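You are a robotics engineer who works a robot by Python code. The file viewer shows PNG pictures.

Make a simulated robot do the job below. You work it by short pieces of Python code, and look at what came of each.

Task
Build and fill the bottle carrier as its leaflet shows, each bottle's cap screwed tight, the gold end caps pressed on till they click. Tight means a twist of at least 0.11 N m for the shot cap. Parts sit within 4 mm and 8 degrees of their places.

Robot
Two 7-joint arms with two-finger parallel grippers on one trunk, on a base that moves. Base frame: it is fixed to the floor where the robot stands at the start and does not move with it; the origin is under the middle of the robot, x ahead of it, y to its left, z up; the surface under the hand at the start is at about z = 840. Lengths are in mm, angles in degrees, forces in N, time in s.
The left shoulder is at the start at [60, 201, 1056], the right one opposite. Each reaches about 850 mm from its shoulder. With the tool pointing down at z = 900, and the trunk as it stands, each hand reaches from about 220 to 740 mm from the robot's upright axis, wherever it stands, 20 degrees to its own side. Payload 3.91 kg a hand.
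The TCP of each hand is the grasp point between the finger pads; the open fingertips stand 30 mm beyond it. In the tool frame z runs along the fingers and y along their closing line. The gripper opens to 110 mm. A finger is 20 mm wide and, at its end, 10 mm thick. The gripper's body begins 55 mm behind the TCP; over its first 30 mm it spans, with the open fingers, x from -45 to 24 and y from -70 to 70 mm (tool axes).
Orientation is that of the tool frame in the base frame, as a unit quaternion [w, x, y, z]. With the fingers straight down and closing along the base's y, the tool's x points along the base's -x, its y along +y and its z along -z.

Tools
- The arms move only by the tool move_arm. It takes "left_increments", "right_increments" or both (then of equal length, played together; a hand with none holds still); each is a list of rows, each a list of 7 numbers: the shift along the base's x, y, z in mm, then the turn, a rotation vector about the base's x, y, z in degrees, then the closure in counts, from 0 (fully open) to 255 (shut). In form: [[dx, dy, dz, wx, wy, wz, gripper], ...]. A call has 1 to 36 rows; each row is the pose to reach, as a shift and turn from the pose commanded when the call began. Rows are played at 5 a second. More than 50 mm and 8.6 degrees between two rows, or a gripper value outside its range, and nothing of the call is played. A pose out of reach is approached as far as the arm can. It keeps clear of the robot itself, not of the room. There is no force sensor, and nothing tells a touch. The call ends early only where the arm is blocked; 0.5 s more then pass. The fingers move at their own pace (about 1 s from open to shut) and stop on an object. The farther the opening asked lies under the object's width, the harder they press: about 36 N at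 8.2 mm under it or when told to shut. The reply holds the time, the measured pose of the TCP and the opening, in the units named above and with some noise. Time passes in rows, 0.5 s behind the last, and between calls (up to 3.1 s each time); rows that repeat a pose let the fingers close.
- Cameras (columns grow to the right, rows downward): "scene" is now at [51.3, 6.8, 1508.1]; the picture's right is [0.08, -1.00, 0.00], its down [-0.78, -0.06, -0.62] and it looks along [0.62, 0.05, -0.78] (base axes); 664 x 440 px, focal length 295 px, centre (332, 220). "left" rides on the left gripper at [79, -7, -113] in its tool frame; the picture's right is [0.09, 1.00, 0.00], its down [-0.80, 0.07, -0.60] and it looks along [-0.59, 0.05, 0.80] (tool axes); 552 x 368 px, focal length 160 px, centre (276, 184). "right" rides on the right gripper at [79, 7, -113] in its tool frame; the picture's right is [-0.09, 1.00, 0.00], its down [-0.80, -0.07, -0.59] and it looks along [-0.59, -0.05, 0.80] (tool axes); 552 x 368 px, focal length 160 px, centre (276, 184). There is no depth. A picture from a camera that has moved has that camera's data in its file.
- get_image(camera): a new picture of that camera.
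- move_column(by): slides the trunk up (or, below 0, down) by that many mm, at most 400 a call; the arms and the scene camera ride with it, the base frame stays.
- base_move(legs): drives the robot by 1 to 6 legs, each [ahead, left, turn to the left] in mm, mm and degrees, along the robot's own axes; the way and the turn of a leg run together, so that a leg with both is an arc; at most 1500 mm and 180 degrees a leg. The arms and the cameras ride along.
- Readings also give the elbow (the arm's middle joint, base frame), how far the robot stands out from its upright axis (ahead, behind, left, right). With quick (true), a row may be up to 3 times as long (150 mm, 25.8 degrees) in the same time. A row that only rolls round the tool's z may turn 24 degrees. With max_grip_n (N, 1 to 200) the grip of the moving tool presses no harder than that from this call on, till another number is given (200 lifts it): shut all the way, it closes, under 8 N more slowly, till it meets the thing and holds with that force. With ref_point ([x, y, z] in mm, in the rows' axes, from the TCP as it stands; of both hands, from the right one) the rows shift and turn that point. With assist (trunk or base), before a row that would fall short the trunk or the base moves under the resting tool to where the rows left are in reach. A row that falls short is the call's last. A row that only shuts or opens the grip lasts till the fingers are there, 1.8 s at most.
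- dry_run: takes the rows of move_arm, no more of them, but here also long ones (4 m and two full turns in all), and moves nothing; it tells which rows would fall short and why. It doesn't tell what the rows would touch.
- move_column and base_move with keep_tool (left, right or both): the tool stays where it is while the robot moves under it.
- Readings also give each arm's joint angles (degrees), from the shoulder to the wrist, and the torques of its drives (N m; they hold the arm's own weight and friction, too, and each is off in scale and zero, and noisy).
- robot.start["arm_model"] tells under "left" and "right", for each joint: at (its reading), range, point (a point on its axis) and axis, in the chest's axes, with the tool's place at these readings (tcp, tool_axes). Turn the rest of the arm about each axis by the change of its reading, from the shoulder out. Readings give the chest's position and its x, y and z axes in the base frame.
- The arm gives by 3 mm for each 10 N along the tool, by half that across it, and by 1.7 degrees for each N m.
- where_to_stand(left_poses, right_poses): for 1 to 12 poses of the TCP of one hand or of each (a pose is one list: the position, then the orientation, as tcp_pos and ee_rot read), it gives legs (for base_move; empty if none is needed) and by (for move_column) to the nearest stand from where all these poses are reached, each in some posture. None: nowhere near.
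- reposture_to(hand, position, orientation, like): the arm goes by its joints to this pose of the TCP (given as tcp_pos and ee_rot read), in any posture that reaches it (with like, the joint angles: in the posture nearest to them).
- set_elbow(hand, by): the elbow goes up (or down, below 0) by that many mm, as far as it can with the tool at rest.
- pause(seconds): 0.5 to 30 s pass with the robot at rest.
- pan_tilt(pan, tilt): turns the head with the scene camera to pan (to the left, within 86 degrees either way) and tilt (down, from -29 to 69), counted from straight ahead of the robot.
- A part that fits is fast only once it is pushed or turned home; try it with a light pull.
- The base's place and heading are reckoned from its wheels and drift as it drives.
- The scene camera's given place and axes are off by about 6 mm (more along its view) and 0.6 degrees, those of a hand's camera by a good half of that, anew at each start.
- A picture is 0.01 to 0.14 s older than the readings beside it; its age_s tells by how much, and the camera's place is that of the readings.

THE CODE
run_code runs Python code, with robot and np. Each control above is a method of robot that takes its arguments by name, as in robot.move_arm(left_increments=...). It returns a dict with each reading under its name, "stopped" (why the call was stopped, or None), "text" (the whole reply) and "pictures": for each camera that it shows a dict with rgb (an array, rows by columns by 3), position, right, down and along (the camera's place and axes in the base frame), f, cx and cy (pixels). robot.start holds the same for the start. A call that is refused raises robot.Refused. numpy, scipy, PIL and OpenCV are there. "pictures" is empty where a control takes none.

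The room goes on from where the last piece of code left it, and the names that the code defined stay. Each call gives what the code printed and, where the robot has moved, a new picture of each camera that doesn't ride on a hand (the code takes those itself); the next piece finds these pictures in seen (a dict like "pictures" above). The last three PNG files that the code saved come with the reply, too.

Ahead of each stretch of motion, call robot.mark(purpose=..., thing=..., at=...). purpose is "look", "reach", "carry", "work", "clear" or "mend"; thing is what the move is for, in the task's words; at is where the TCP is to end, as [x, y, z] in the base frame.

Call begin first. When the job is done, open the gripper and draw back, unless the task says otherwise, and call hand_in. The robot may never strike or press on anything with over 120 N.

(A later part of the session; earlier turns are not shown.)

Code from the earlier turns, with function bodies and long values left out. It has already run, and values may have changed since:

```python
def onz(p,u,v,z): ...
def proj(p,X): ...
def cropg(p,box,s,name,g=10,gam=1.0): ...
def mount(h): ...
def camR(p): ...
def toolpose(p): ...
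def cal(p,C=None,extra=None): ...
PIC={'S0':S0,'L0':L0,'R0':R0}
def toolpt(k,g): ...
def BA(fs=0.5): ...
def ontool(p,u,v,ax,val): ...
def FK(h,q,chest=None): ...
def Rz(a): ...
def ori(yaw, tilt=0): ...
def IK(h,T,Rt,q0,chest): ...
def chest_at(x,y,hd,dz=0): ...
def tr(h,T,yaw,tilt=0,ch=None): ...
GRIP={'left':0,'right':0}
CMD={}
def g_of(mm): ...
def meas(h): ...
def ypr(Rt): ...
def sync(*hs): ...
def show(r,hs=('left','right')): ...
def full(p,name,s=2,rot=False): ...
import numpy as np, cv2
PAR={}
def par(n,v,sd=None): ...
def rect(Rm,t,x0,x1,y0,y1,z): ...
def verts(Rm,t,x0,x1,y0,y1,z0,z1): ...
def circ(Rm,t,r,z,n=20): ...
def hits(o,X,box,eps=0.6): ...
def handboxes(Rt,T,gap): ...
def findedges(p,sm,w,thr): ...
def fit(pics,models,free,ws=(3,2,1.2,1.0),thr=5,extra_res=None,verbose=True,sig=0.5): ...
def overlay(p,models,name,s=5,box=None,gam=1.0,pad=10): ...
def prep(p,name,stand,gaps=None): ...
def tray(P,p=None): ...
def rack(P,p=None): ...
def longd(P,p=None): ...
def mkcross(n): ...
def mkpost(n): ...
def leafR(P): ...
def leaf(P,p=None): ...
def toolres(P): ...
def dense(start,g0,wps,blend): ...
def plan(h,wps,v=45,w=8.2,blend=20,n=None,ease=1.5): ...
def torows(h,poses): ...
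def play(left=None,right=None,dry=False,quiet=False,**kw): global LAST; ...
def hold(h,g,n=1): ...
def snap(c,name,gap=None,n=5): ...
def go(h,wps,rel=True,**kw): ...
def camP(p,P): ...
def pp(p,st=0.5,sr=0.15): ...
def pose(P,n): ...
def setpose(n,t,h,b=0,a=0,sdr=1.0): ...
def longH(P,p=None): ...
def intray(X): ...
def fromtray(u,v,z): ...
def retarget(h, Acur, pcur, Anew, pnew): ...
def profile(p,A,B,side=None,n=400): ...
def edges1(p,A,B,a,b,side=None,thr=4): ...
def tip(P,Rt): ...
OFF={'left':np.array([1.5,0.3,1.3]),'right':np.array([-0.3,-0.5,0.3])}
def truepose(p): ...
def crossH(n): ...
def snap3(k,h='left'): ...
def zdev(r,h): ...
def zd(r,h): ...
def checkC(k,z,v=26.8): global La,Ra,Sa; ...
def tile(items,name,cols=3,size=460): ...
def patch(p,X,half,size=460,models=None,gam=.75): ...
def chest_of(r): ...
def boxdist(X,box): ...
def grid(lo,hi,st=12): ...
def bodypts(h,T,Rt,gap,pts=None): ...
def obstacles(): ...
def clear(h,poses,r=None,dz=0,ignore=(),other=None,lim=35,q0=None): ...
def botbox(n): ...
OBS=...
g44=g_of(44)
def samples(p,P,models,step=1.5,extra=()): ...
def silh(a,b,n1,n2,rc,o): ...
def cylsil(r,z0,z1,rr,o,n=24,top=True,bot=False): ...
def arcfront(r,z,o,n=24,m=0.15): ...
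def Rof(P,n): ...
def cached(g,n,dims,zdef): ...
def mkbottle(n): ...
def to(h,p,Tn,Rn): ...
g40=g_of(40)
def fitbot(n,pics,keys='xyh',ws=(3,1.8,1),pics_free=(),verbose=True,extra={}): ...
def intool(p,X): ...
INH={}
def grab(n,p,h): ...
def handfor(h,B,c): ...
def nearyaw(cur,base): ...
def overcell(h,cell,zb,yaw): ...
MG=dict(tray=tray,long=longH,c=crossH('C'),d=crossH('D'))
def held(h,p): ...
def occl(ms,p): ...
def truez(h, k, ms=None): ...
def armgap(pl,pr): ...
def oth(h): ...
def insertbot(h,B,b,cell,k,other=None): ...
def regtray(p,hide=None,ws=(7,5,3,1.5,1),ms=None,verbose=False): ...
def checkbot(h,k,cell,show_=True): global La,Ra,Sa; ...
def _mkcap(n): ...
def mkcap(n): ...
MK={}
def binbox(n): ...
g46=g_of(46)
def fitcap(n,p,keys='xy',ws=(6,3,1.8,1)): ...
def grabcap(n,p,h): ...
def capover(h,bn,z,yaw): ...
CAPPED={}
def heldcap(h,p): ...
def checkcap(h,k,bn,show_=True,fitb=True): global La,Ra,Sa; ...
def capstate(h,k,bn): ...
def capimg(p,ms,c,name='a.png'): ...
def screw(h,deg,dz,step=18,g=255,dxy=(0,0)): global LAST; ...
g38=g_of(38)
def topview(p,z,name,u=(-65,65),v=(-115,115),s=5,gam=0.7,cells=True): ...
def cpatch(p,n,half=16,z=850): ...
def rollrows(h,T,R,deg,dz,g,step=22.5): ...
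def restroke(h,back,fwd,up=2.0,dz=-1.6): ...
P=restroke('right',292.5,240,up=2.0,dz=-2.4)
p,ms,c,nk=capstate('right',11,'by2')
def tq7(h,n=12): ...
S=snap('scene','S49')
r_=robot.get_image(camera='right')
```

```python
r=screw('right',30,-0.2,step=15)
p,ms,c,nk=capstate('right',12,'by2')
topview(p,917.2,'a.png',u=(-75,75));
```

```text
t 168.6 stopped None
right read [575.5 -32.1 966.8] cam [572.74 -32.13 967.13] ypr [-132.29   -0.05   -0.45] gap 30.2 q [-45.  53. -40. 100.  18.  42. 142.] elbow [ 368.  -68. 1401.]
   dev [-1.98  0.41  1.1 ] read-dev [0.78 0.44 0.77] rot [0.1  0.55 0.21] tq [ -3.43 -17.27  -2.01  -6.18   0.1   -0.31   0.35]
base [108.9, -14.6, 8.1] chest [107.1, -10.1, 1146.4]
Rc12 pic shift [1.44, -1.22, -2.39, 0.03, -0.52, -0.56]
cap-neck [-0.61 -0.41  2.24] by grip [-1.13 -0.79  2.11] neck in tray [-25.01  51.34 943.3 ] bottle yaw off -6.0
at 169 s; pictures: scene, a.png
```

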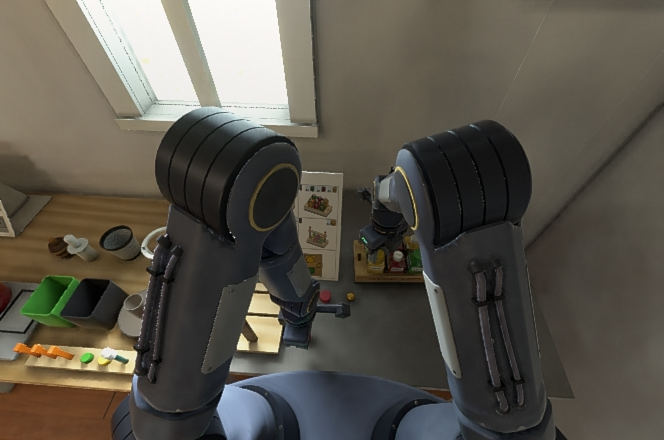

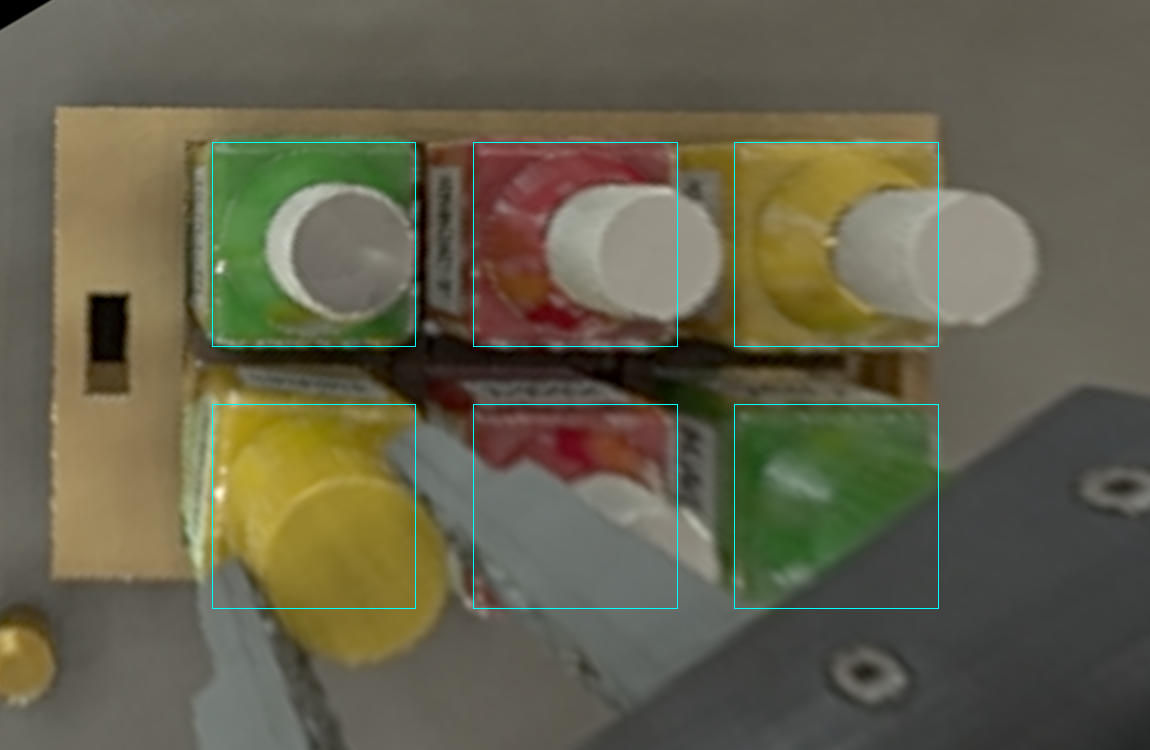

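```python
from scipy.spatial.transform import Rotation as Ro
def rz(d): return Ro.from_euler('z',d,degrees=True).as_matrix()
def planfrom(h,T,R,g,wps,**kw):
    s=(CMD[h],GRIP[h]); CMD[h]=(T,R); GRIP[h]=g
    try: return plan(h,wps,**kw)
    finally: CMD[h],GRIP[h]=s
def release_rows(h,back=6.5):
    T,R=CMD[h]; R1=rz(back)@R; T1=T+[0,0,0.4]
    return [(T1,R1,255),(T1,R1,255),(T1,R1,g40),(T1+[0,0,8],R1,g40),(T1+[0,0,20],R1,g40)]
def capped(k,b):
    CAPPED[k]=MK[k]
    o=OBS[b+'n']; OBS[b+'n']=(o[0],o[1],(-15.5,-15.5,840),(15.5,15.5,947))
P0=release_rows('right')
T1,R1,_=P0[-1]
Tk=np.array([PAR['ky2x'],PAR['ky2y'],900.])
y1=ypr(R1)[0]
P=planfrom('right',T1,R1,g40,[(T1+[8,-4,9],ori(y1+8),g40),(np.array([Tk[0]-35,Tk[1]+14,990]),ori(-20),g46),(Tk-OFF['right'],ori(20),g46)],v=35,w=16,blend=14)
for x in P0+P: print(np.round(x[0],1),np.round(ypr(x[1]),1),round(x[2]))
clear('right',P0+P,other='left')
```

```text
[574.7 -32.5 966.4] [-126.     0.2    0. ] 255
[574.7 -32.5 966.4] [-126.     0.2    0. ] 255
[574.7 -32.5 966.4] [-126.     0.2    0. ] 162
[574.7 -32.5 974.4] [-126.     0.2    0. ] 162
[574.7 -32.5 986.4] [-126.     0.2    0. ] 162
[580.2 -35.2 991.9] [-120.7    0.1    0. ] 162
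[602.2 -44.7 994.8] [-106.2    0.     0. ] 160
[628.5 -55.7 993.9] [-90.4   0.    0. ] 158
[654.7 -66.7 993. ] [-74.6   0.    0. ] 156
[681.  -77.6 992.1] [-58.8   0.    0. ] 154
[707.2 -88.6 991.3] [-43.   0.   0.] 151
[733.5 -99.6 990.4] [-27.1   0.    0. ] 149
[ 752.7 -107.4  971.2] [-11.7   0.    0. ] 148
[ 765.2 -112.4  939.4] [2.4 0.  0. ] 148
[ 776.7 -116.9  910.1] [15.3  0.   0. ] 148
[ 780.8 -118.5  899.5] [20.  0.  0.] 148
right 16 rows; ik err 0.0 min elbow 48.0 J7 -5.0 138.0 end [ -1.  71.  -6.  48. -16.  62.  -5.] {'fing-table': (29, 15), 'fing-br1': (18, 2), 'fing-br2': (23, 2), 'fing-by2': (17, 0), 'fing-bg2': (18, 2), 'fing-br2n': (15, 9), 'fing-bg2n': (10, 2), 'fing-by1n': (17, 9), 'fing-by2n': (0, 0), 'fing-br1n': (12, 2), 'cam-leaf': (30, 2)}
at 169 s; pictures: none, as the robot has not moved
```

```python
robot.mark(purpose='clear',thing='yellow cap on the near left bottle',at=[float(x) for x in T1])
r=play(right=P0,quiet=True)
pc=snap('right','R50')
capped('ky1','by2'); INH.pop('right',None)
robot.mark(purpose='reach',thing='far yellow cap',at=[float(x) for x in Tk])
r=play(right=P,quick=True)
p=snap('right','R51')
fitcap('ky2',p)
print(intool(p,np.array([PAR['ky2x'],PAR['ky2y'],853.7])))
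topview(pc,917.2,'a.png',u=(-75,75)); full(p,'b.png',2)
tile([cpatch(p,'ky2',26)],'c.png',cols=1)
```

```text
t 173.6 stopped None
right read [ 780.3 -118.6  900.9] cam [ 780.4 -118.9  899.7] ypr [19.85 -0.07  0.01] gap 46.3 q [ -1.  70.  -6.  49. -17.  61.  -4.] elbow [ 515. -192. 1255.]
   dev [-0.43 -0.38  0.2 ] read-dev [-0.53 -0.07  1.4 ] rot [ 0.03 -0.07 -0.15] tq [ -7.02 -28.19   0.57  -6.7    0.     0.23   0.07]
base [108.9, -14.7, 8.1] chest [107.2, -12.2, 1146.5]
ky2x=780.08(0.17), ky2y=-117.59(0.19)
[('R51', 'ky2', 36, 0.27)]
[-0.08  1.34 46.  ]
at 174 s; pictures: scene, a.png, b.png, c.png
```

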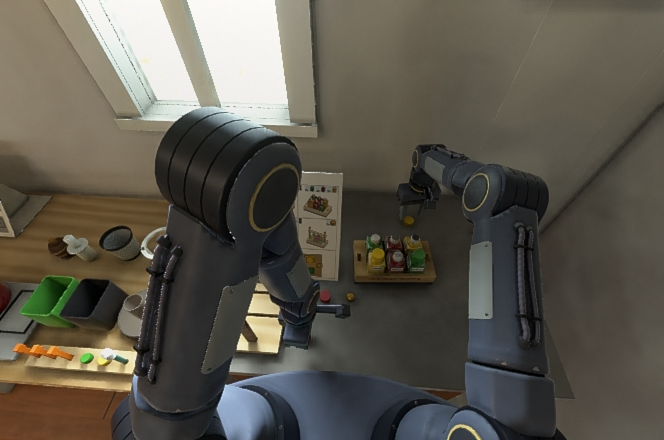

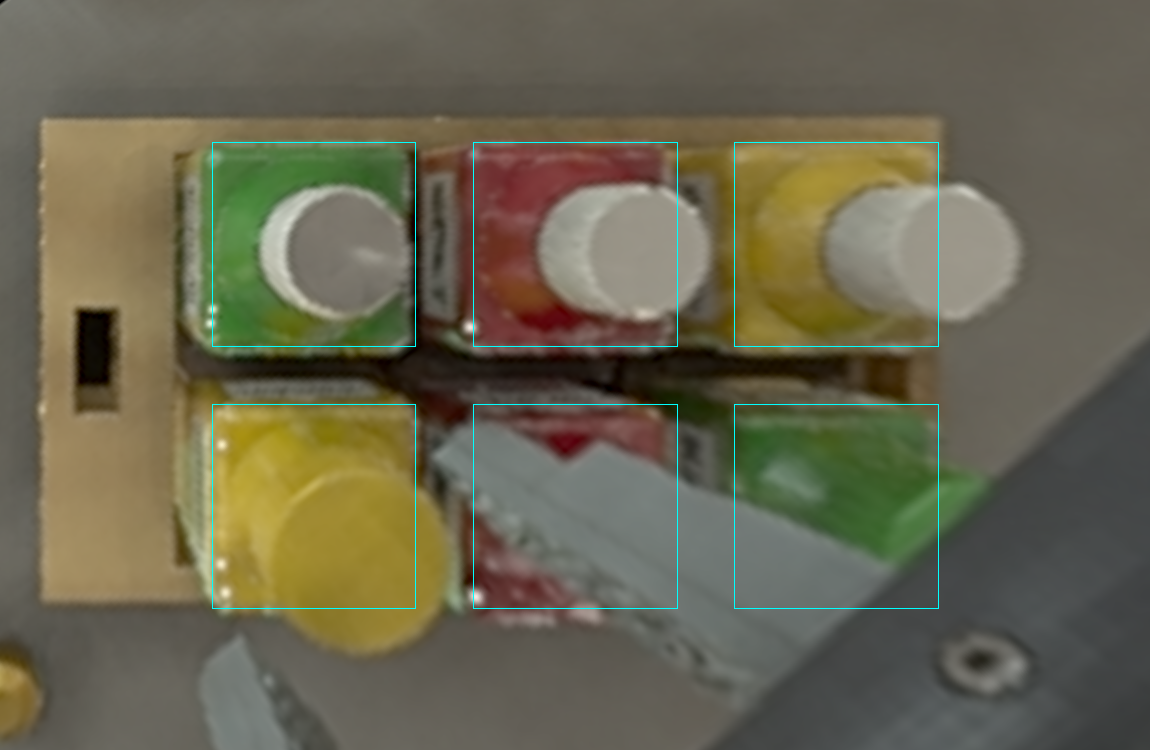

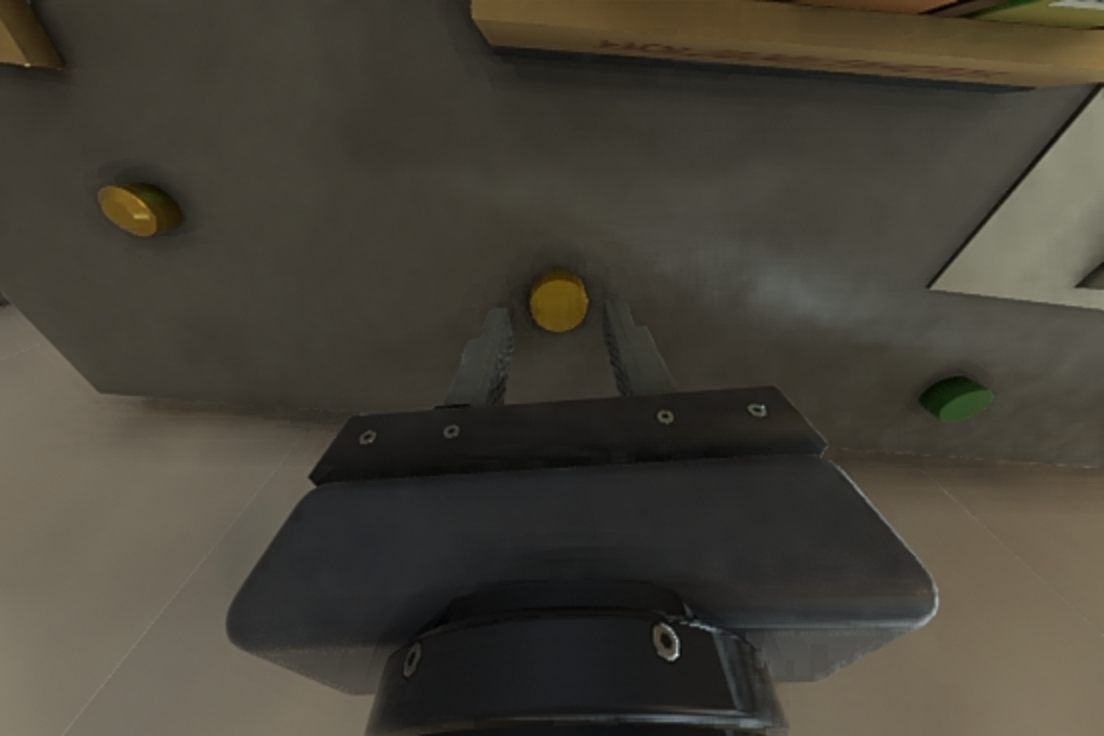

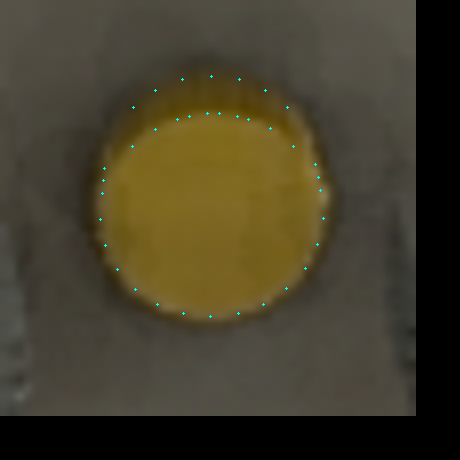

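```python
def pickcap(h,n,p,yaw,k):
    Tn=np.array([PAR[n+'x'],PAR[n+'y'],873.3])
    Tc,Rc=to(h,p,Tn,ori(yaw))
    P=plan(h,[(Tc,Rc,g44)],v=14)+[(Tc,Rc,255)]
    r=play(**{h:P},max_grip_n=12)
    q=snap(h,h[0].upper()+str(k))
    grabcap(n,q,h)
    return q
robot.mark(purpose='reach',thing='far yellow cap',at=[PAR['ky2x'],PAR['ky2y'],873.3])
p=pickcap('right','ky2',p,20,52)
tile([cpatch(p,'ky2',26)],'a.png',cols=1)
Th,Rh=capover('right','by1',943.3+20,160)
T0,R0=CMD['right']
wps=[(T0+[0,0,25],ori(28),255),(np.array([750,-120,988.]),ori(80),255),(np.array([665,-123,993.]),ori(145),255),(Th-OFF['right'],Rh,255)]
P=plan('right',wps,v=32,w=16,blend=18)
for x in P: print(np.round(x[0],1),np.round(ypr(x[1]),1),round(x[2]))
q=clear('right',P,other='left')
full_turn=[(Th+[0,0,-14],ori(y),255) for y in range(160,-171,-20)]
clear('right',full_turn,other='left',q0=q)
```

```text
t 176.3 stopped None
right read [ 780.7 -117.2  873.4] cam [ 779.32 -117.38  872.49] ypr [20.16  0.    0.03] gap 30.1 q [ -0.  73.  -6.  48. -17.  60.  -5.] elbow [ 519. -188. 1236.]
   dev [-1.18 -0.16 -0.61] read-dev [0.2  0.02 0.3 ] rot [ 0.06 -0.05  0.01] tq [ -6.49 -28.49   0.75  -6.42   0.02   0.12  -0.04]
base [108.9, -14.7, 8.1] chest [107.2, -12.2, 1146.4]
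ky2x=779.22(0.25), ky2y=-117.41(0.21), ky2z=854.33(0.46)
[('R52', 'ky2', 46, 0.29)]
in hand [ 0.1  -0.   18.16]
[ 780.5 -117.2  883.2] [23.3  0.  -0. ] 255
[ 776.2 -117.6  910.4] [35.2  0.   0. ] 255
[ 767.4 -118.4  936.7] [50.3  0.   0. ] 255
[ 758.5 -119.2  962.9] [65.5  0.   0. ] 255
[ 747.8 -120.   984.7] [80.6  0.   0. ] 255
[ 729.5 -120.7  989.2] [95.7  0.   0. ] 255
[ 709.7 -121.4  990.4] [110.8   0.    0. ] 255
[ 689.9 -122.1  991.5] [126.   0.   0.] 255
[ 670.1 -122.8  992. ] [141.1   0.    0. ] 255
[ 652.2 -123.8  985. ] [155.   0.   0.] 255
[ 645.7 -124.2  981. ] [160.   0.   0.] 255
right 11 rows; ik err 0.0 min elbow 47.0 J7 -120.0 -8.0 end [  10.   45.   21.   90.  -42.   57. -120.] {'fing-table': (13, 0), 'fing-by1': (32, 10), 'fing-br2n': (27, 10), 'fing-by1n': (4, 10), 'fing-bg1n': (22, 10)}
right 17 rows; ik err 0.0 min elbow 90.0 J7 -120.0 147.0 end [-36.  59. -54.  90.  31.  51. 147.] {'fing-bg1': (24, 0), 'fing-by1': (18, 0), 'fing-br2': (26, 0), 'fing-br2n': (25, 1), 'fing-by1n': (0, 0), 'fing-bg1n': (20, 15)}
at 176 s; pictures: scene, a.png
```

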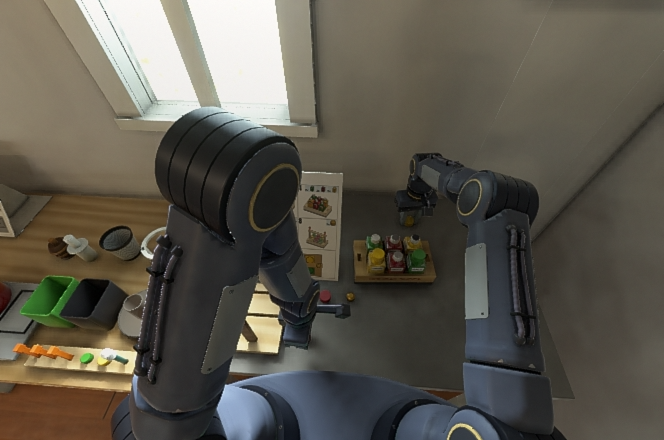

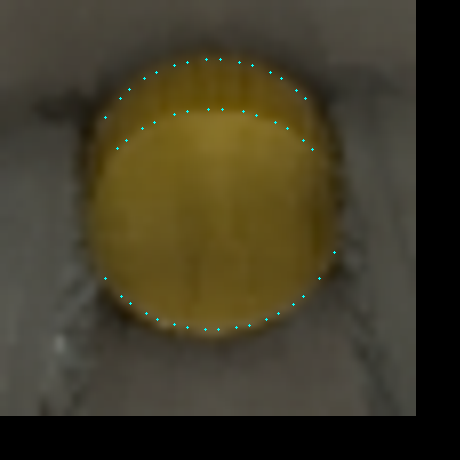

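```python
robot.mark(purpose='carry',thing='yellow cap to the far right yellow bottle',at=[float(x) for x in Th])
r=play(right=P,quick=True)
out=checkcap('right',53,'by1')
```

```text
t 179.0 stopped None
right read [ 645.1 -124.1  981.5] cam [ 644.27 -122.87  982.68] ypr [160.06  -0.25  -0.29] gap 30.1 q [  11.   44.   21.   90.  -42.   57. -120.] elbow [ 443. -293. 1356.]
   dev [-1.39  1.33  1.72] read-dev [-0.56  0.11  0.54] rot [0.39 0.13 0.06] tq [ -4.76 -21.69   2.62  -5.84   0.03   0.22   0.01]
base [108.9, -14.7, 8.1] chest [106.8, -12.4, 1146.0]
R53 pic shift [0.41, -1.94, -0.68, -0.26, -0.43, 0.02]
ky2x=644.98(0.21), ky2y=-124.44(0.19), ky2z=964.08(0.37), by1x=646.71(0.13), by1y=-124.42(0.16), by1h=11.38(0.81)
[('R53', 'by1', 73, 0.28), ('R53', 'ky2', 53, 0.25)]
cap-neck [-1.73 -0.01 20.78] by grip [-1.84 -0.39 20.54] neck in tray [ 26.16 -53.01 943.3 ] bottle yaw off -0.34885165819504316
at 179 s; pictures: scene, a.png
```

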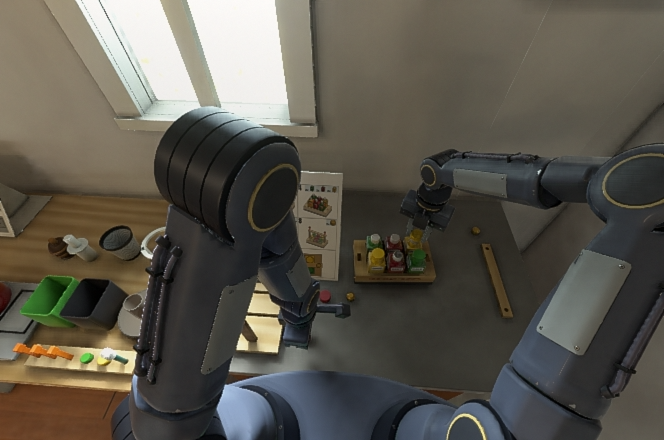

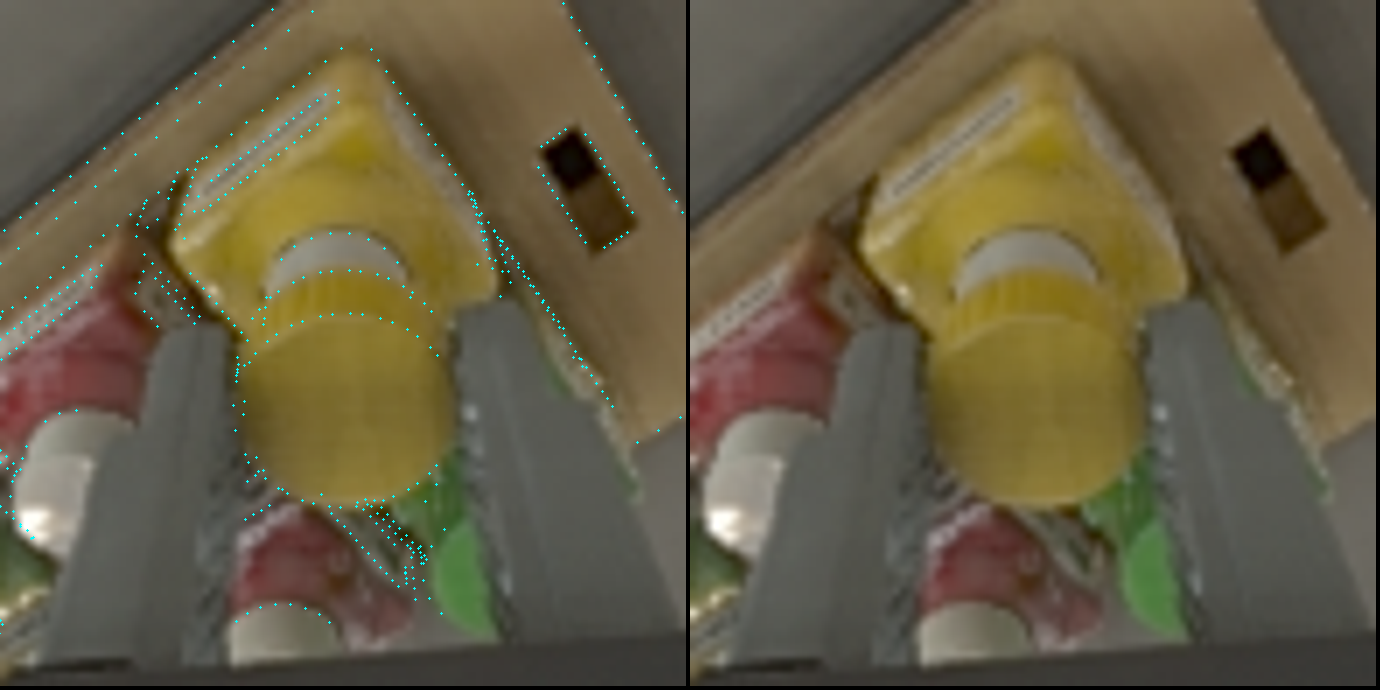

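```python
def seatcap(h,dxy,dz,k,b):
    T0,R0=CMD[h]
    P=plan(h,[(T0+[dxy[0],dxy[1],-4],R0,255),(T0+[dxy[0],dxy[1],dz],R0,255)],v=5.5,blend=2)
    r=play(**{h:P})
    p,ms,c,nk=capstate(h,k,b); capimg(p,ms,c)
    return p,c-nk
robot.mark(purpose='carry',thing='yellow cap onto the far right yellow bottle',at=[646.3,-124.3,967.5])
p,d=seatcap('right',(1.4,0.2),-16.8,13,'by1')
```

```text
t 180.3 stopped None
right read [ 647.3 -123.1  969.4] cam [ 645.79 -122.94  969.86] ypr [159.93  -0.02  -0.3 ] gap 30.1 q [  11.   46.   20.   90.  -43.   56. -120.] elbow [ 449. -288. 1352.]
   dev [-1.27  1.07  5.7 ] read-dev [0.24 0.91 5.24] rot [ 0.32 -0.09 -0.07] tq [ -2.93 -14.77   0.99  -3.41  -0.17  -0.01  -0.02]
base [108.9, -14.7, 8.1] chest [106.4, -12.5, 1146.7]
Rc13 pic shift [0.82, -2.2, -0.15, -0.11, -0.36, -0.01]
cap-neck [ 0.16 -0.55  8.55] by grip [-0.09 -1.01  8.26] neck in tray [ 26.45 -52.74 943.3 ] bottle yaw off 0.6
at 180 s; pictures: scene, a.png
```

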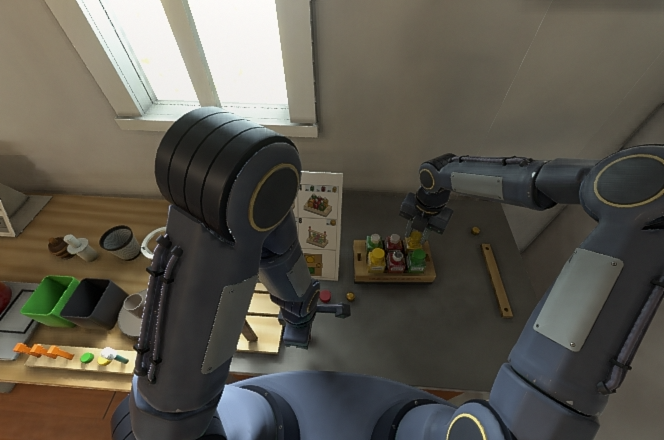

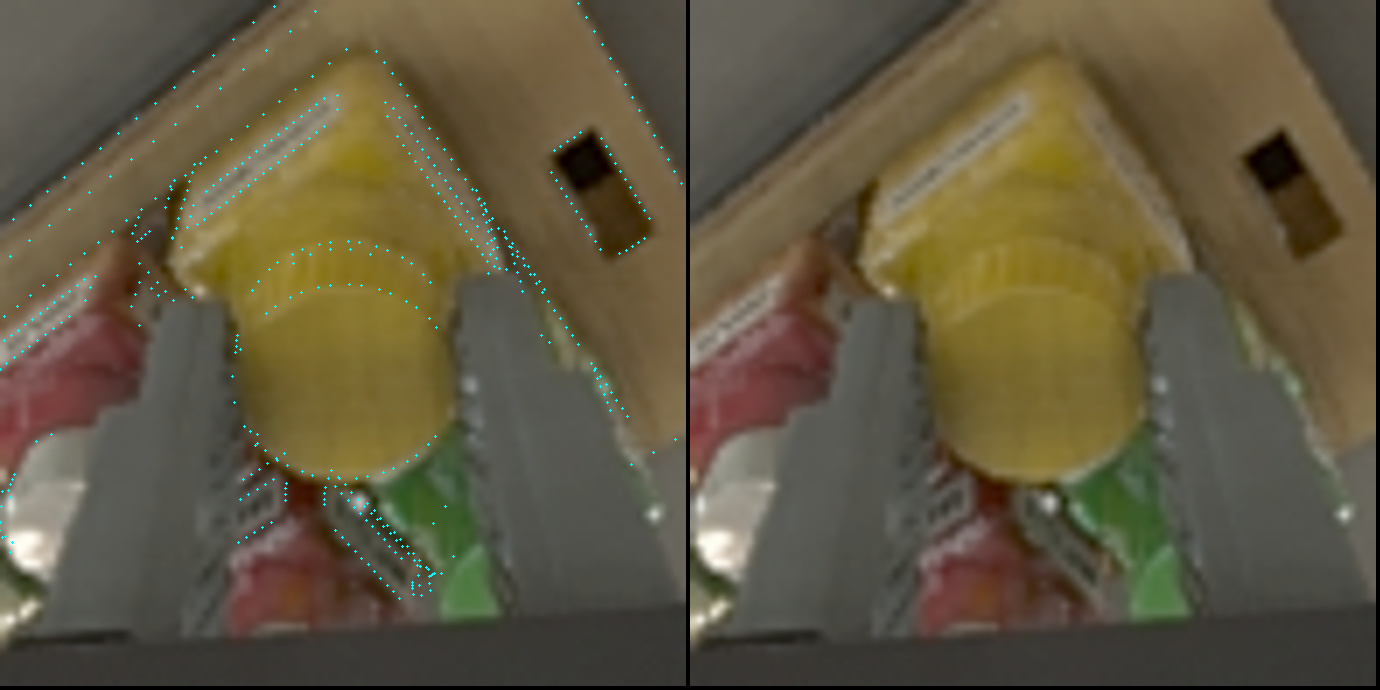

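```python
robot.mark(purpose='work',thing='screw the yellow cap on the far right bottle',at=[float(x) for x in CMD['right'][0]])
r=screw('right',315,-0.5,step=22.5)
p,ms,c,nk=capstate('right',14,'by1')
capimg(p,ms,c)
```

```text
t 183.7 stopped None
right read [ 646.7 -124.1  966.8] cam [ 645.85 -122.88  967.26] ypr [-155.04   -0.33   -0.01] gap 30.1 q [-35.  58. -52.  90.  29.  51. 144.] elbow [ 408.  -76. 1373.]
   dev [-1.21  1.13  3.6 ] read-dev [-0.36 -0.09  3.14] rot [-0.1   0.33 -0.04] tq [ -4.87 -15.57  -1.83  -4.23   0.18   0.05   0.13]
base [108.9, -14.7, 8.1] chest [106.8, -12.2, 1146.5]
Rc14 pic shift [0.55, -1.38, -0.79, -0.04, -0.78, -0.0]
cap-neck [-1.43 -0.86  5.03] by grip [-0.34 -0.69  5.02] neck in tray [ 26.59 -52.22 943.3 ] bottle yaw off -0.6
at 184 s; pictures: scene, a.png
```

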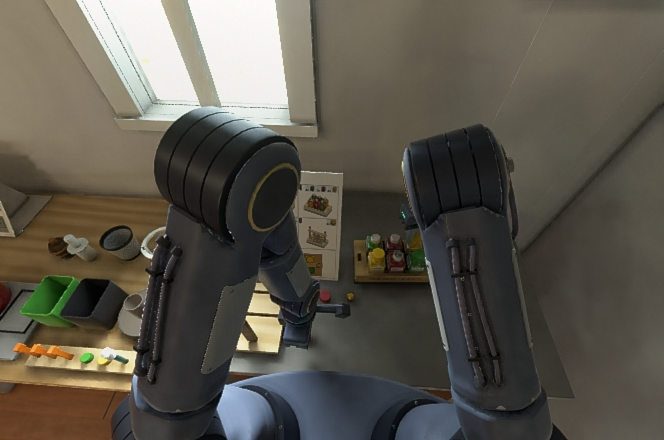

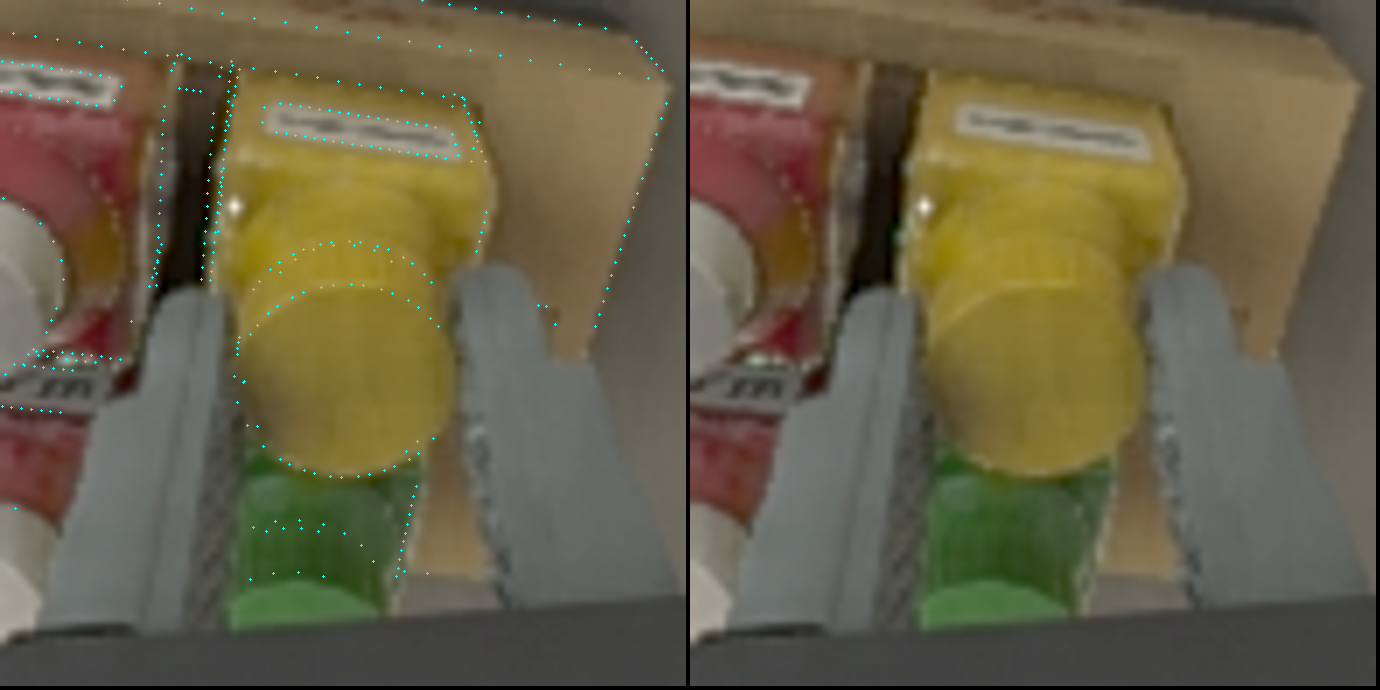

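```python
P=restroke('right',292.5,270,up=3.0,dz=-2.4)
r=play(right=P)
p,ms,c,nk=capstate('right',15,'by1')
topview(p,917.2,'a.png',u=(-75,75));
```

```text
27 rows
t 191.6 stopped None
right read [ 646.6 -123.6  964.3] cam [ 643.2  -125.1   964.63] ypr [-132.43   -0.2    -0.38] gap 30.6 q [-33.  55. -47.  90.  23.  49. 126.] elbow [ 414.  -96. 1378.]
   dev [-3.86 -1.09  0.37] read-dev [-0.46  0.41  0.04] rot [0.12 0.45 0.07] tq [ -4.82 -20.86  -2.27  -6.58   0.04  -0.16   0.29]
base [108.9, -14.7, 8.1] chest [108.0, -11.2, 1145.8]
Rc15 pic shift [1.44, 0.51, -0.79, 0.16, -0.95, -0.37]
cap-neck [-1.51 -1.53  2.64] by grip [-1.53 -2.11  2.38] neck in tray [ 26.29 -50.88 943.3 ] bottle yaw off -6.5
at 192 s; pictures: scene, a.png
```

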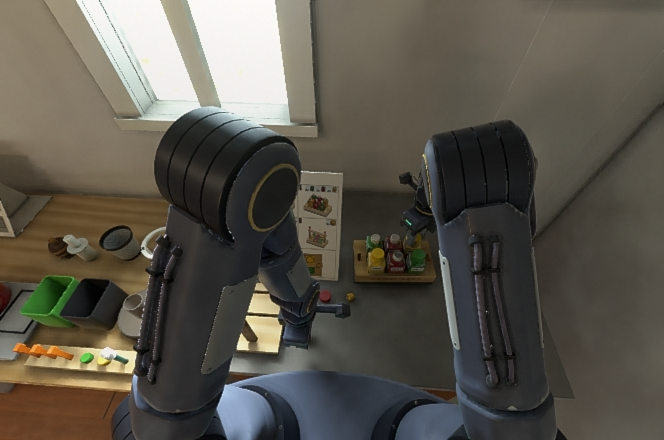

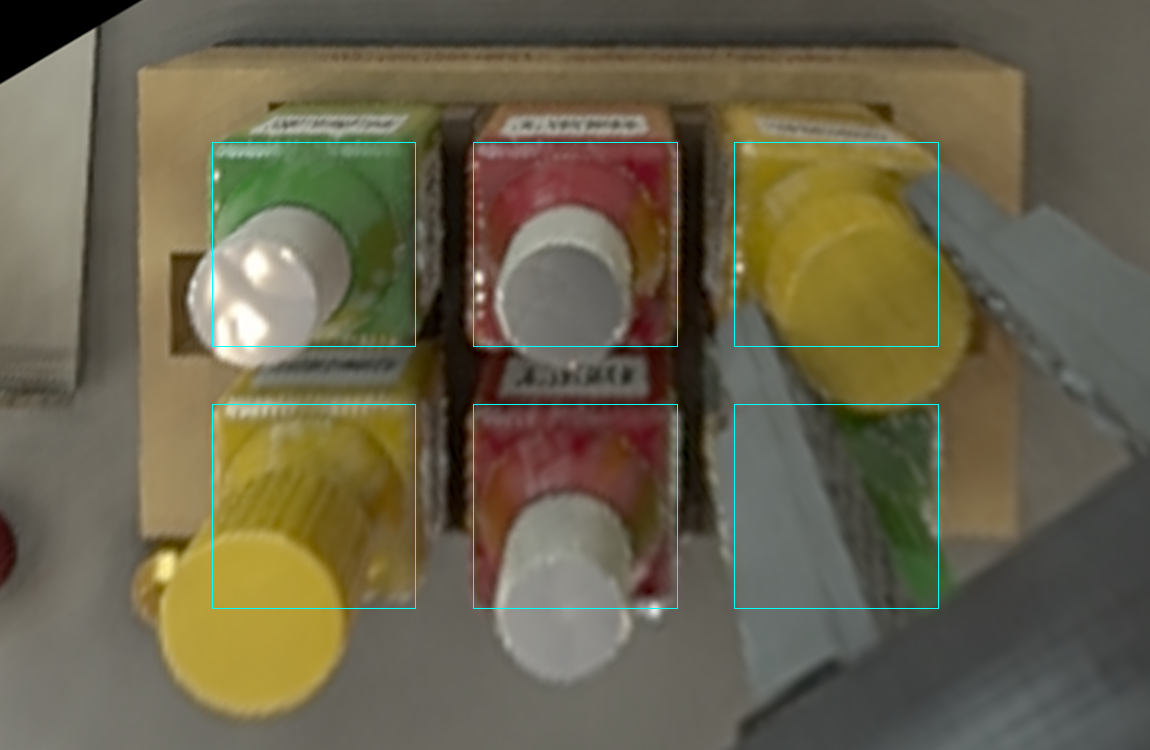

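```python
q=camP(PIC['R51'],PAR)
print('base corner',onz(q,465,144.3,843), 'edge pt',onz(q,551,154,843),'side',onz(q,549,42.5,843))
print('cap',onz(q,481,200,853.7))
print('wall',onz(q,450,228,840.5),onz(q,540,233,840.5),onz(q,130,203,840.5))
print({k:round(PAR[k],1) for k in ['fx','fy','fz','fh','fa','fW','fH']})
full(p,'a.png',2)
cropg(PIC['R51'],(420,20,552,250),5,'b.png',gam=0.7)
print([k for k in PIC if k[0]=='R'])
```

```text
base corner [719.98  84.8  843.  ] edge pt [703.29 195.16 843.  ] side [633.95  69.52 843.  ]
cap [776.29 166.91 853.7 ]
wall [845.37 204.67 840.5 ] [815.95 372.53 840.5 ] [ 919.28 -307.93  840.5 ]
{'fx': 500.0, 'fy': 268.4, 'fz': 843.0, 'fh': 8.3, 'fa': 30.3, 'fW': 420.0, 'fH': 300.9}
['R0', 'R1', 'R2', 'R5', 'R6', 'R7', 'R8', 'R10', 'R11', 'R13', 'R14', 'R15', 'R16', 'R17', 'R18', 'R19', 'R20', 'R21', 'R22', 'R23', 'R24', 'R25', 'R26', 'R27', 'R28', 'R29', 'R31', 'R32', 'R33', 'R34', 'R35', 'R36', 'R37', 'R38', 'R39', 'R42', 'R43', 'R44', 'Rc1', 'Rc2', 'Rc3', 'Rc4', 'Rc5', 'Rc6', 'Rc7', 'Rc8', 'R45', 'R46', 'R47', 'R48', 'R9', 'Rc9', 'Rc10', 'Rc11', 'Rc12', 'R50', 'R51', 'R52', 'R53', 'Rc13', 'Rc14', 'Rc15']
at 192 s; pictures: a.png, b.png
```

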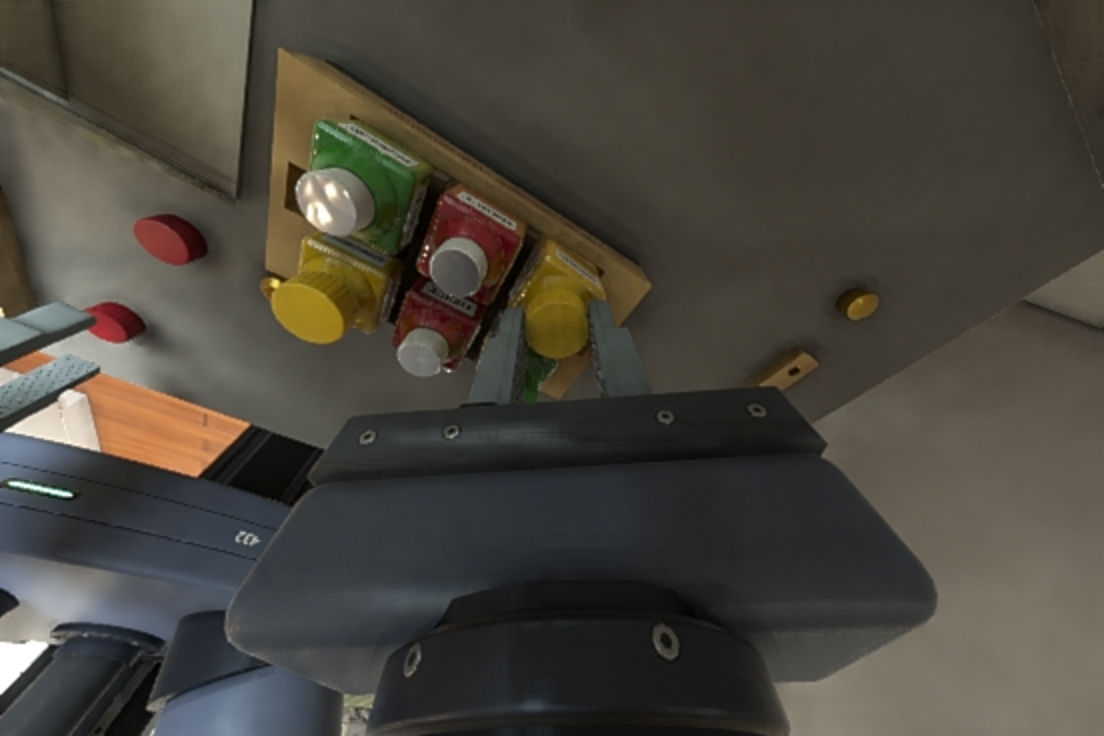

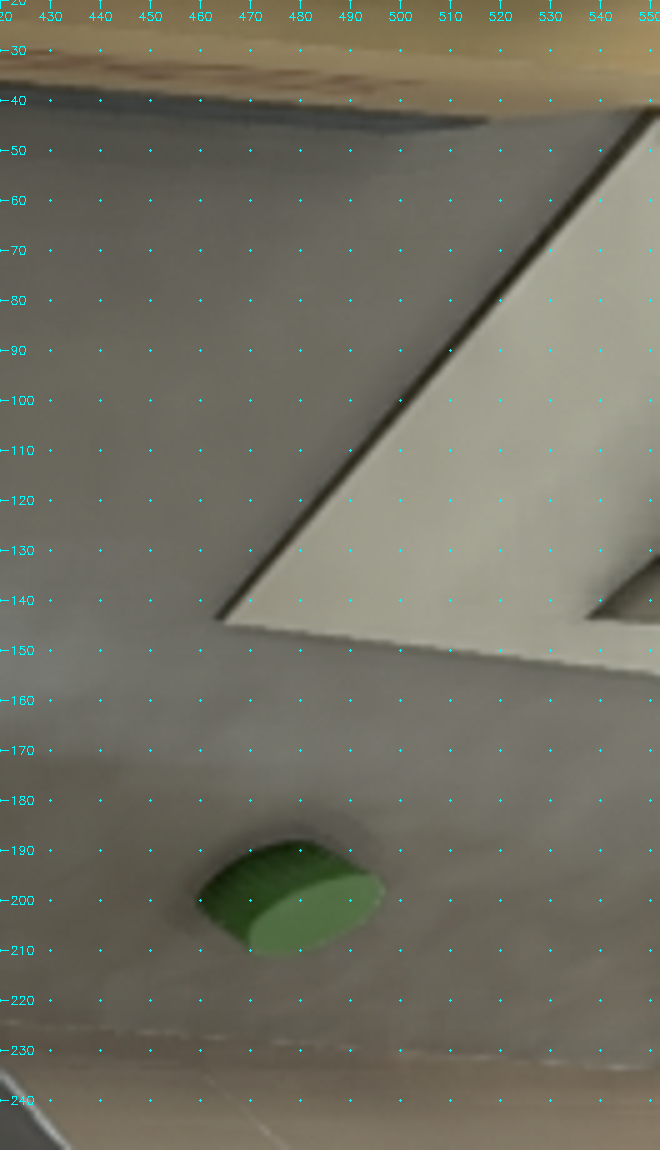

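```python
print(onz(q,483,202.5,853.9), 'strut foot',onz(q,538,143,844))
vis=[]
for k,pc_ in PIC.items():
    if k[0]!='R' or 'cam' not in pc_: continue
    try:
        uv=proj(camP(pc_,PAR),np.array([[781.5,179.5,850]]))[0]
    except Exception as e: continue
    if 5<uv[0]<547 and 5<uv[1]<230 and (len(uv)<3 or uv[2]>0): vis.append(k)
print(vis)
def kgpose(yaw,t,back=0,delta=7,c=None):
    R=ori(yaw,t); d=R[:,2]; hd=np.r_[d[:2],0]/np.linalg.norm(d[:2])
    c=np.array([PAR['kg2x'],PAR['kg2y'],0.]) if c is None else c
    Pt=c+hd*delta+np.array([0,0,842.4+10*np.sin(np.radians(t))])
    return tip(Pt,R)-d*back,R
q0=np.array([0,70,-6,49,-17,61,-60.])
for yaw in (60,75,90):
    for t in (22,28,34,40):
        T,R=kgpose(yaw,t)
        print(yaw,t,end=' ')
        clear('right',[(T,R,g46)],q0=q0,lim=70)
```

```text
[779.08 173.84 853.9 ] strut foot [697.55 161.98 844.  ]
['R1', 'R2', 'R5', 'R6', 'R7', 'R8', 'R10', 'R11', 'R13', 'R14', 'R15', 'R16', 'R17', 'R18', 'R19', 'R23', 'R24', 'R25', 'R26', 'R27', 'R28', 'R29', 'R31', 'R32', 'R33', 'R34', 'R35', 'R36', 'Rc3', 'R9', 'Rc9', 'R51', 'R52', 'R53', 'Rc13']
60 22 right 1 rows; ik err 0.0 min elbow 25.0 J7 -32.0 -32.0 end [-18.  92.   0.  25.  -8.  51. -32.] {'body-prop': (51, 0), 'body-prop2': (55, 0), 'body-wall': (34, 0), 'fing-prop': (60, 0), 'fing-wall': (52, 0), 'fing-table': (2, 0), 'cam-leaf': (65, 0), 'wrist-leaf': (24, 0), 'fore-leaf': (-33, 0)}
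60 28 right 1 rows; ik err 0.0 min elbow 37.0 J7 -35.0 -35.0 end [-16.  87.   2.  37.  -6.  39. -35.] {'body-prop': (53, 0), 'body-prop2': (55, 0), 'body-wall': (40, 0), 'fing-prop': (60, 0), 'fing-wall': (52, 0), 'fing-table': (2, 0), 'cam-leaf': (68, 0), 'cam-bg2': (59, 0), 'cam-bg2n': (66, 0), 'wrist-leaf': (17, 0), 'fore-leaf': (-18, 0)}
60 34 right 1 rows; ik err 0.0 min elbow 45.0 J7 -40.0 -40.0 end [-13.  85.   5.  45.  -4.  29. -40.] {'body-prop': (54, 0), 'body-prop2': (55, 0), 'body-wall': (46, 0), 'body-table': (65, 0), 'fing-prop': (60, 0), 'fing-wall': (53, 0), 'fing-table': (2, 0), 'cam-table': (56, 0), 'cam-bg2': (48, 0), 'cam-bg2n': (57, 0), 'wrist-leaf': (14, 0), 'fore-leaf': (-6, 0)}
60 40 right 1 rows; ik err 0.0 min elbow 51.0 J7 -46.0 -46.0 end [ -9.  83.  10.  51.  -3.  21. -46.] {'body-prop': (57, 0), 'body-prop2': (55, 0), 'body-wall': (52, 0), 'body-table': (58, 0), 'fing-prop': (60, 0), 'fing-wall': (53, 0), 'fing-table': (2, 0), 'cam-table': (40, 0), 'cam-bg2': (41, 0), 'cam-bg2n': (50, 0), 'cambar-bg2': (65, 0), 'wrist-leaf': (16, 0), 'fore-leaf': (9, 0)}
75 22 right 1 rows; ik err 0.0 min elbow 10.0 J7 -50.0 -50.0 end [-16.  99.   5.  10.  -7.  63. -50.] {'body-prop': (55, 0), 'body-prop2': (55, 0), 'body-wall': (30, 0), 'fing-prop': (59, 0), 'fing-wall': (49, 0), 'fing-table': (2, 0), 'wrist-leaf': (40, 0), 'wrist-wall': (63, 0), 'fore-leaf': (-18, 0)}
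75 28 right 1 rows; ik err 0.0 min elbow 25.0 J7 -54.0 -54.0 end [-13.  92.   8.  25.  -6.  51. -54.] {'body-prop': (59, 0), 'body-prop2': (56, 0), 'body-wall': (34, 0), 'fing-prop': (60, 0), 'fing-wall': (50, 0), 'fing-table': (2, 0), 'wrist-leaf': (38, 0), 'fore-leaf': (0, 0)}
75 34 right 1 rows; ik err 0.0 min elbow 34.0 J7 -59.0 -59.0 end [ -9.  89.  12.  34.  -4.  43. -59.] {'body-prop': (63, 0), 'body-prop2': (58, 0), 'body-wall': (38, 0), 'body-table': (65, 0), 'fing-prop': (61, 0), 'fing-wall': (51, 0), 'fing-table': (2, 0), 'cam-table': (56, 0), 'wrist-leaf': (42, 0), 'fore-leaf': (19, 0)}
75 40 right 1 rows; ik err 0.0 min elbow 39.0 J7 -64.0 -64.0 end [ -5.  88.  18.  39.  -3.  37. -64.] {'body-prop': (67, 0), 'body-prop2': (62, 0), 'body-wall': (42, 0), 'body-table': (58, 0), 'fing-prop': (62, 0), 'fing-wall': (52, 0), 'fing-table': (2, 0), 'cam-table': (40, 0), 'cam-bg2': (65, 0), 'wrist-leaf': (50, 0), 'fore-leaf': (36, 0)}
90 22 right 1 rows; ik err 9.9 min elbow 2.0 J7 -67.0 -67.0 end [-15. 102.   7.   2.  -6.  70. -67.] {'body-prop': (58, 0), 'body-prop2': (55, 0), 'body-sill': (69, 0), 'body-wall': (30, 0), 'fing-prop': (62, 0), 'fing-wall': (48, 0), 'fing-table': (2, 0), 'wrist-leaf': (59, 0), 'wrist-sill': (69, 0), 'wrist-wall': (49, 0), 'fore-leaf': (-11, 0), 'fore-wall': (68, 0)}
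90 28 right 1 rows; ik err 4.3 min elbow 2.0 J7 -71.0 -71.0 end [-13. 103.   9.   2.  -2.  69. -71.] {'body-prop': (65, 0), 'body-prop2': (60, 0), 'body-wall': (32, 0), 'fing-prop': (62, 0), 'fing-wall': (49, 0), 'fing-table': (2, 0), 'wrist-leaf': (61, 0), 'wrist-wall': (51, 0), 'fore-leaf': (7, 0), 'fore-wall': (63, 0)}
90 34 right 1 rows; ik err 0.0 min elbow 5.0 J7 -75.0 -75.0 end [-11. 102.  13.   5.   0.  67. -75.] {'body-prop2': (67, 0), 'body-wall': (33, 0), 'body-table': (65, 0), 'fing-prop': (63, 0), 'fing-wall': (49, 0), 'fing-table': (2, 0), 'cam-table': (56, 0), 'wrist-wall': (54, 0), 'fore-leaf': (26, 0), 'fore-wall': (60, 0)}
90 40 right 1 rows; ik err 0.0 min elbow 15.0 J7 -80.0 -80.0 end [ -7.  98.  18.  15.   2.  60. -80.] {'body-wall': (34, 0), 'body-table': (58, 0), 'fing-prop': (63, 0), 'fing-wall': (49, 0), 'fing-table': (2, 0), 'cam-table': (40, 0), 'wrist-wall': (56, 0), 'fore-leaf': (48, 0), 'fore-wall': (63, 0)}
at 192 s; pictures: none, as the robot has not moved
```

```python
P0=release_rows('right',6.8)
T1,R1,_=P0[-1]; y1=ypr(R1)[0]
Tg,Rg=kgpose(78,44); Tp,_=kgpose(78,44,back=45)
print(Tg,Tp)
wps=[(T1+[8,2,9],ori(y1+8),g40),(np.array([690,-100,1000.]),ori(-45),g46),(np.array([745,-30,985.]),ori(35,14),g46),(np.array([762,70,935.]),ori(72,40),g46),(Tp-OFF['right'],Rg,g46)]
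P=planfrom('right',T1,R1,g40,wps,v=32,w=15,blend=22)
for x in P0+P: print(np.round(x[0],1),np.round(ypr(x[1]),1),round(x[2]))
qq=clear('right',P0+P,other='left',lim=60)
clear('right',[(Tg,Rg,g46)],q0=qq,lim=70)
play(right=P0+P,dry=True)
```

```text
[778.63 166.   870.93] [772.14 135.43 903.3 ]
[ 647.1 -124.   964.7] [-125.7    0.     0. ] 255
[ 647.1 -124.   964.7] [-125.7    0.     0. ] 255
[ 647.1 -124.   964.7] [-125.7    0.     0. ] 162
[ 647.1 -124.   972.7] [-125.7    0.     0. ] 162
[ 647.1 -124.   984.7] [-125.7    0.     0. ] 162
[ 651.9 -122.7  990. ] [-120.7    0.     0. ] 162
[ 660.2 -118.8  994.6] [-107.   -0.    0.] 160
[ 667.4 -114.2  995.9] [-92.   0.   0.] 157
[ 674.6 -109.7  997.2] [-77.   0.   0.] 154
[ 681.9 -105.1  998.5] [-62.   0.   0.] 151
[689.5 -99.5 999.3] [-47.   -0.3   0.2] 148
[698.9 -88.7 997.6] [-32.1  -2.    1.4] 148
[709.1 -75.7 994.8] [-17.5  -4.7   2.3] 148
[719.3 -62.7 992. ] [-2.7 -7.5  2.6] 148
[729.5 -49.8 989.2] [ 12.1 -10.2   2.1] 148
[739.6 -36.5 986.3] [ 27.  -12.9   1. ] 148
[747.8 -13.4 976.7] [ 40.6 -18.2   1.3] 148
[752.6  14.9 962.5] [ 50.6 -25.6   2.3] 148
[757.4  43.2 948.4] [ 61.1 -33.1   2. ] 148
[762.2  71.5 934.3] [ 70.7 -39.3   0.5] 148
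[766.9  99.9 920.3] [ 74.7 -41.8   0.1] 148
[771.1 126.  907.5] [ 77.1 -43.4   0. ] 148
[772.6 135.4 902.8] [ 78. -44.  -0.] 148
right 23 rows; ik err 0.0 min elbow 49.0 J7 -65.0 121.0 end [  5.  83.  32.  49. -16.  36. -65.] {'body-leaf': (47, 19), 'body-wall': (53, 22), 'fing-table': (34, 22), 'fing-bg1': (16, 2), 'fing-br1': (23, 2), 'fing-by1': (16, 2), 'fing-br2': (16, 2), 'fing-bg2': (57, 2), 'fing-br2n': (13, 2), 'fing-by1n': (0, 0), 'fing-by2n': (59, 2), 'fing-bg1n': (7, 3), 'fing-br1n': (25, 2), 'cam-by1': (52, 19), 'cam-br2': (46, 19), 'cam-bg2': (49, 20), 'cam-br2n': (35, 19), 'cam-bg2n': (50, 19), 'cam-by1n': (43, 18)}
right 1 rows; ik err 0.0 min elbow 39.0 J7 -66.0 -66.0 end [  1.  91.  32.  39. -16.  38. -66.] {'body-prop2': (68, 0), 'body-wall': (42, 0), 'body-table': (53, 0), 'fing-prop': (63, 0), 'fing-wall': (52, 0), 'fing-table': (2, 0), 'cam-table': (29, 0), 'cambar-table': (61, 0), 'wrist-leaf': (64, 0), 'fore-leaf': (55, 0)}
23 rows right hand would fall short: row 18, 19, 20, 21, 22, 23 (row 18: joint 7 at its end (1 is at the shoulder); short by 12.0 mm and 130.0 degrees; another posture of the arm reaches the last pose; with assist the robot looks for a place from which the rows are in reach)
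at 192 s; pictures: scene
```

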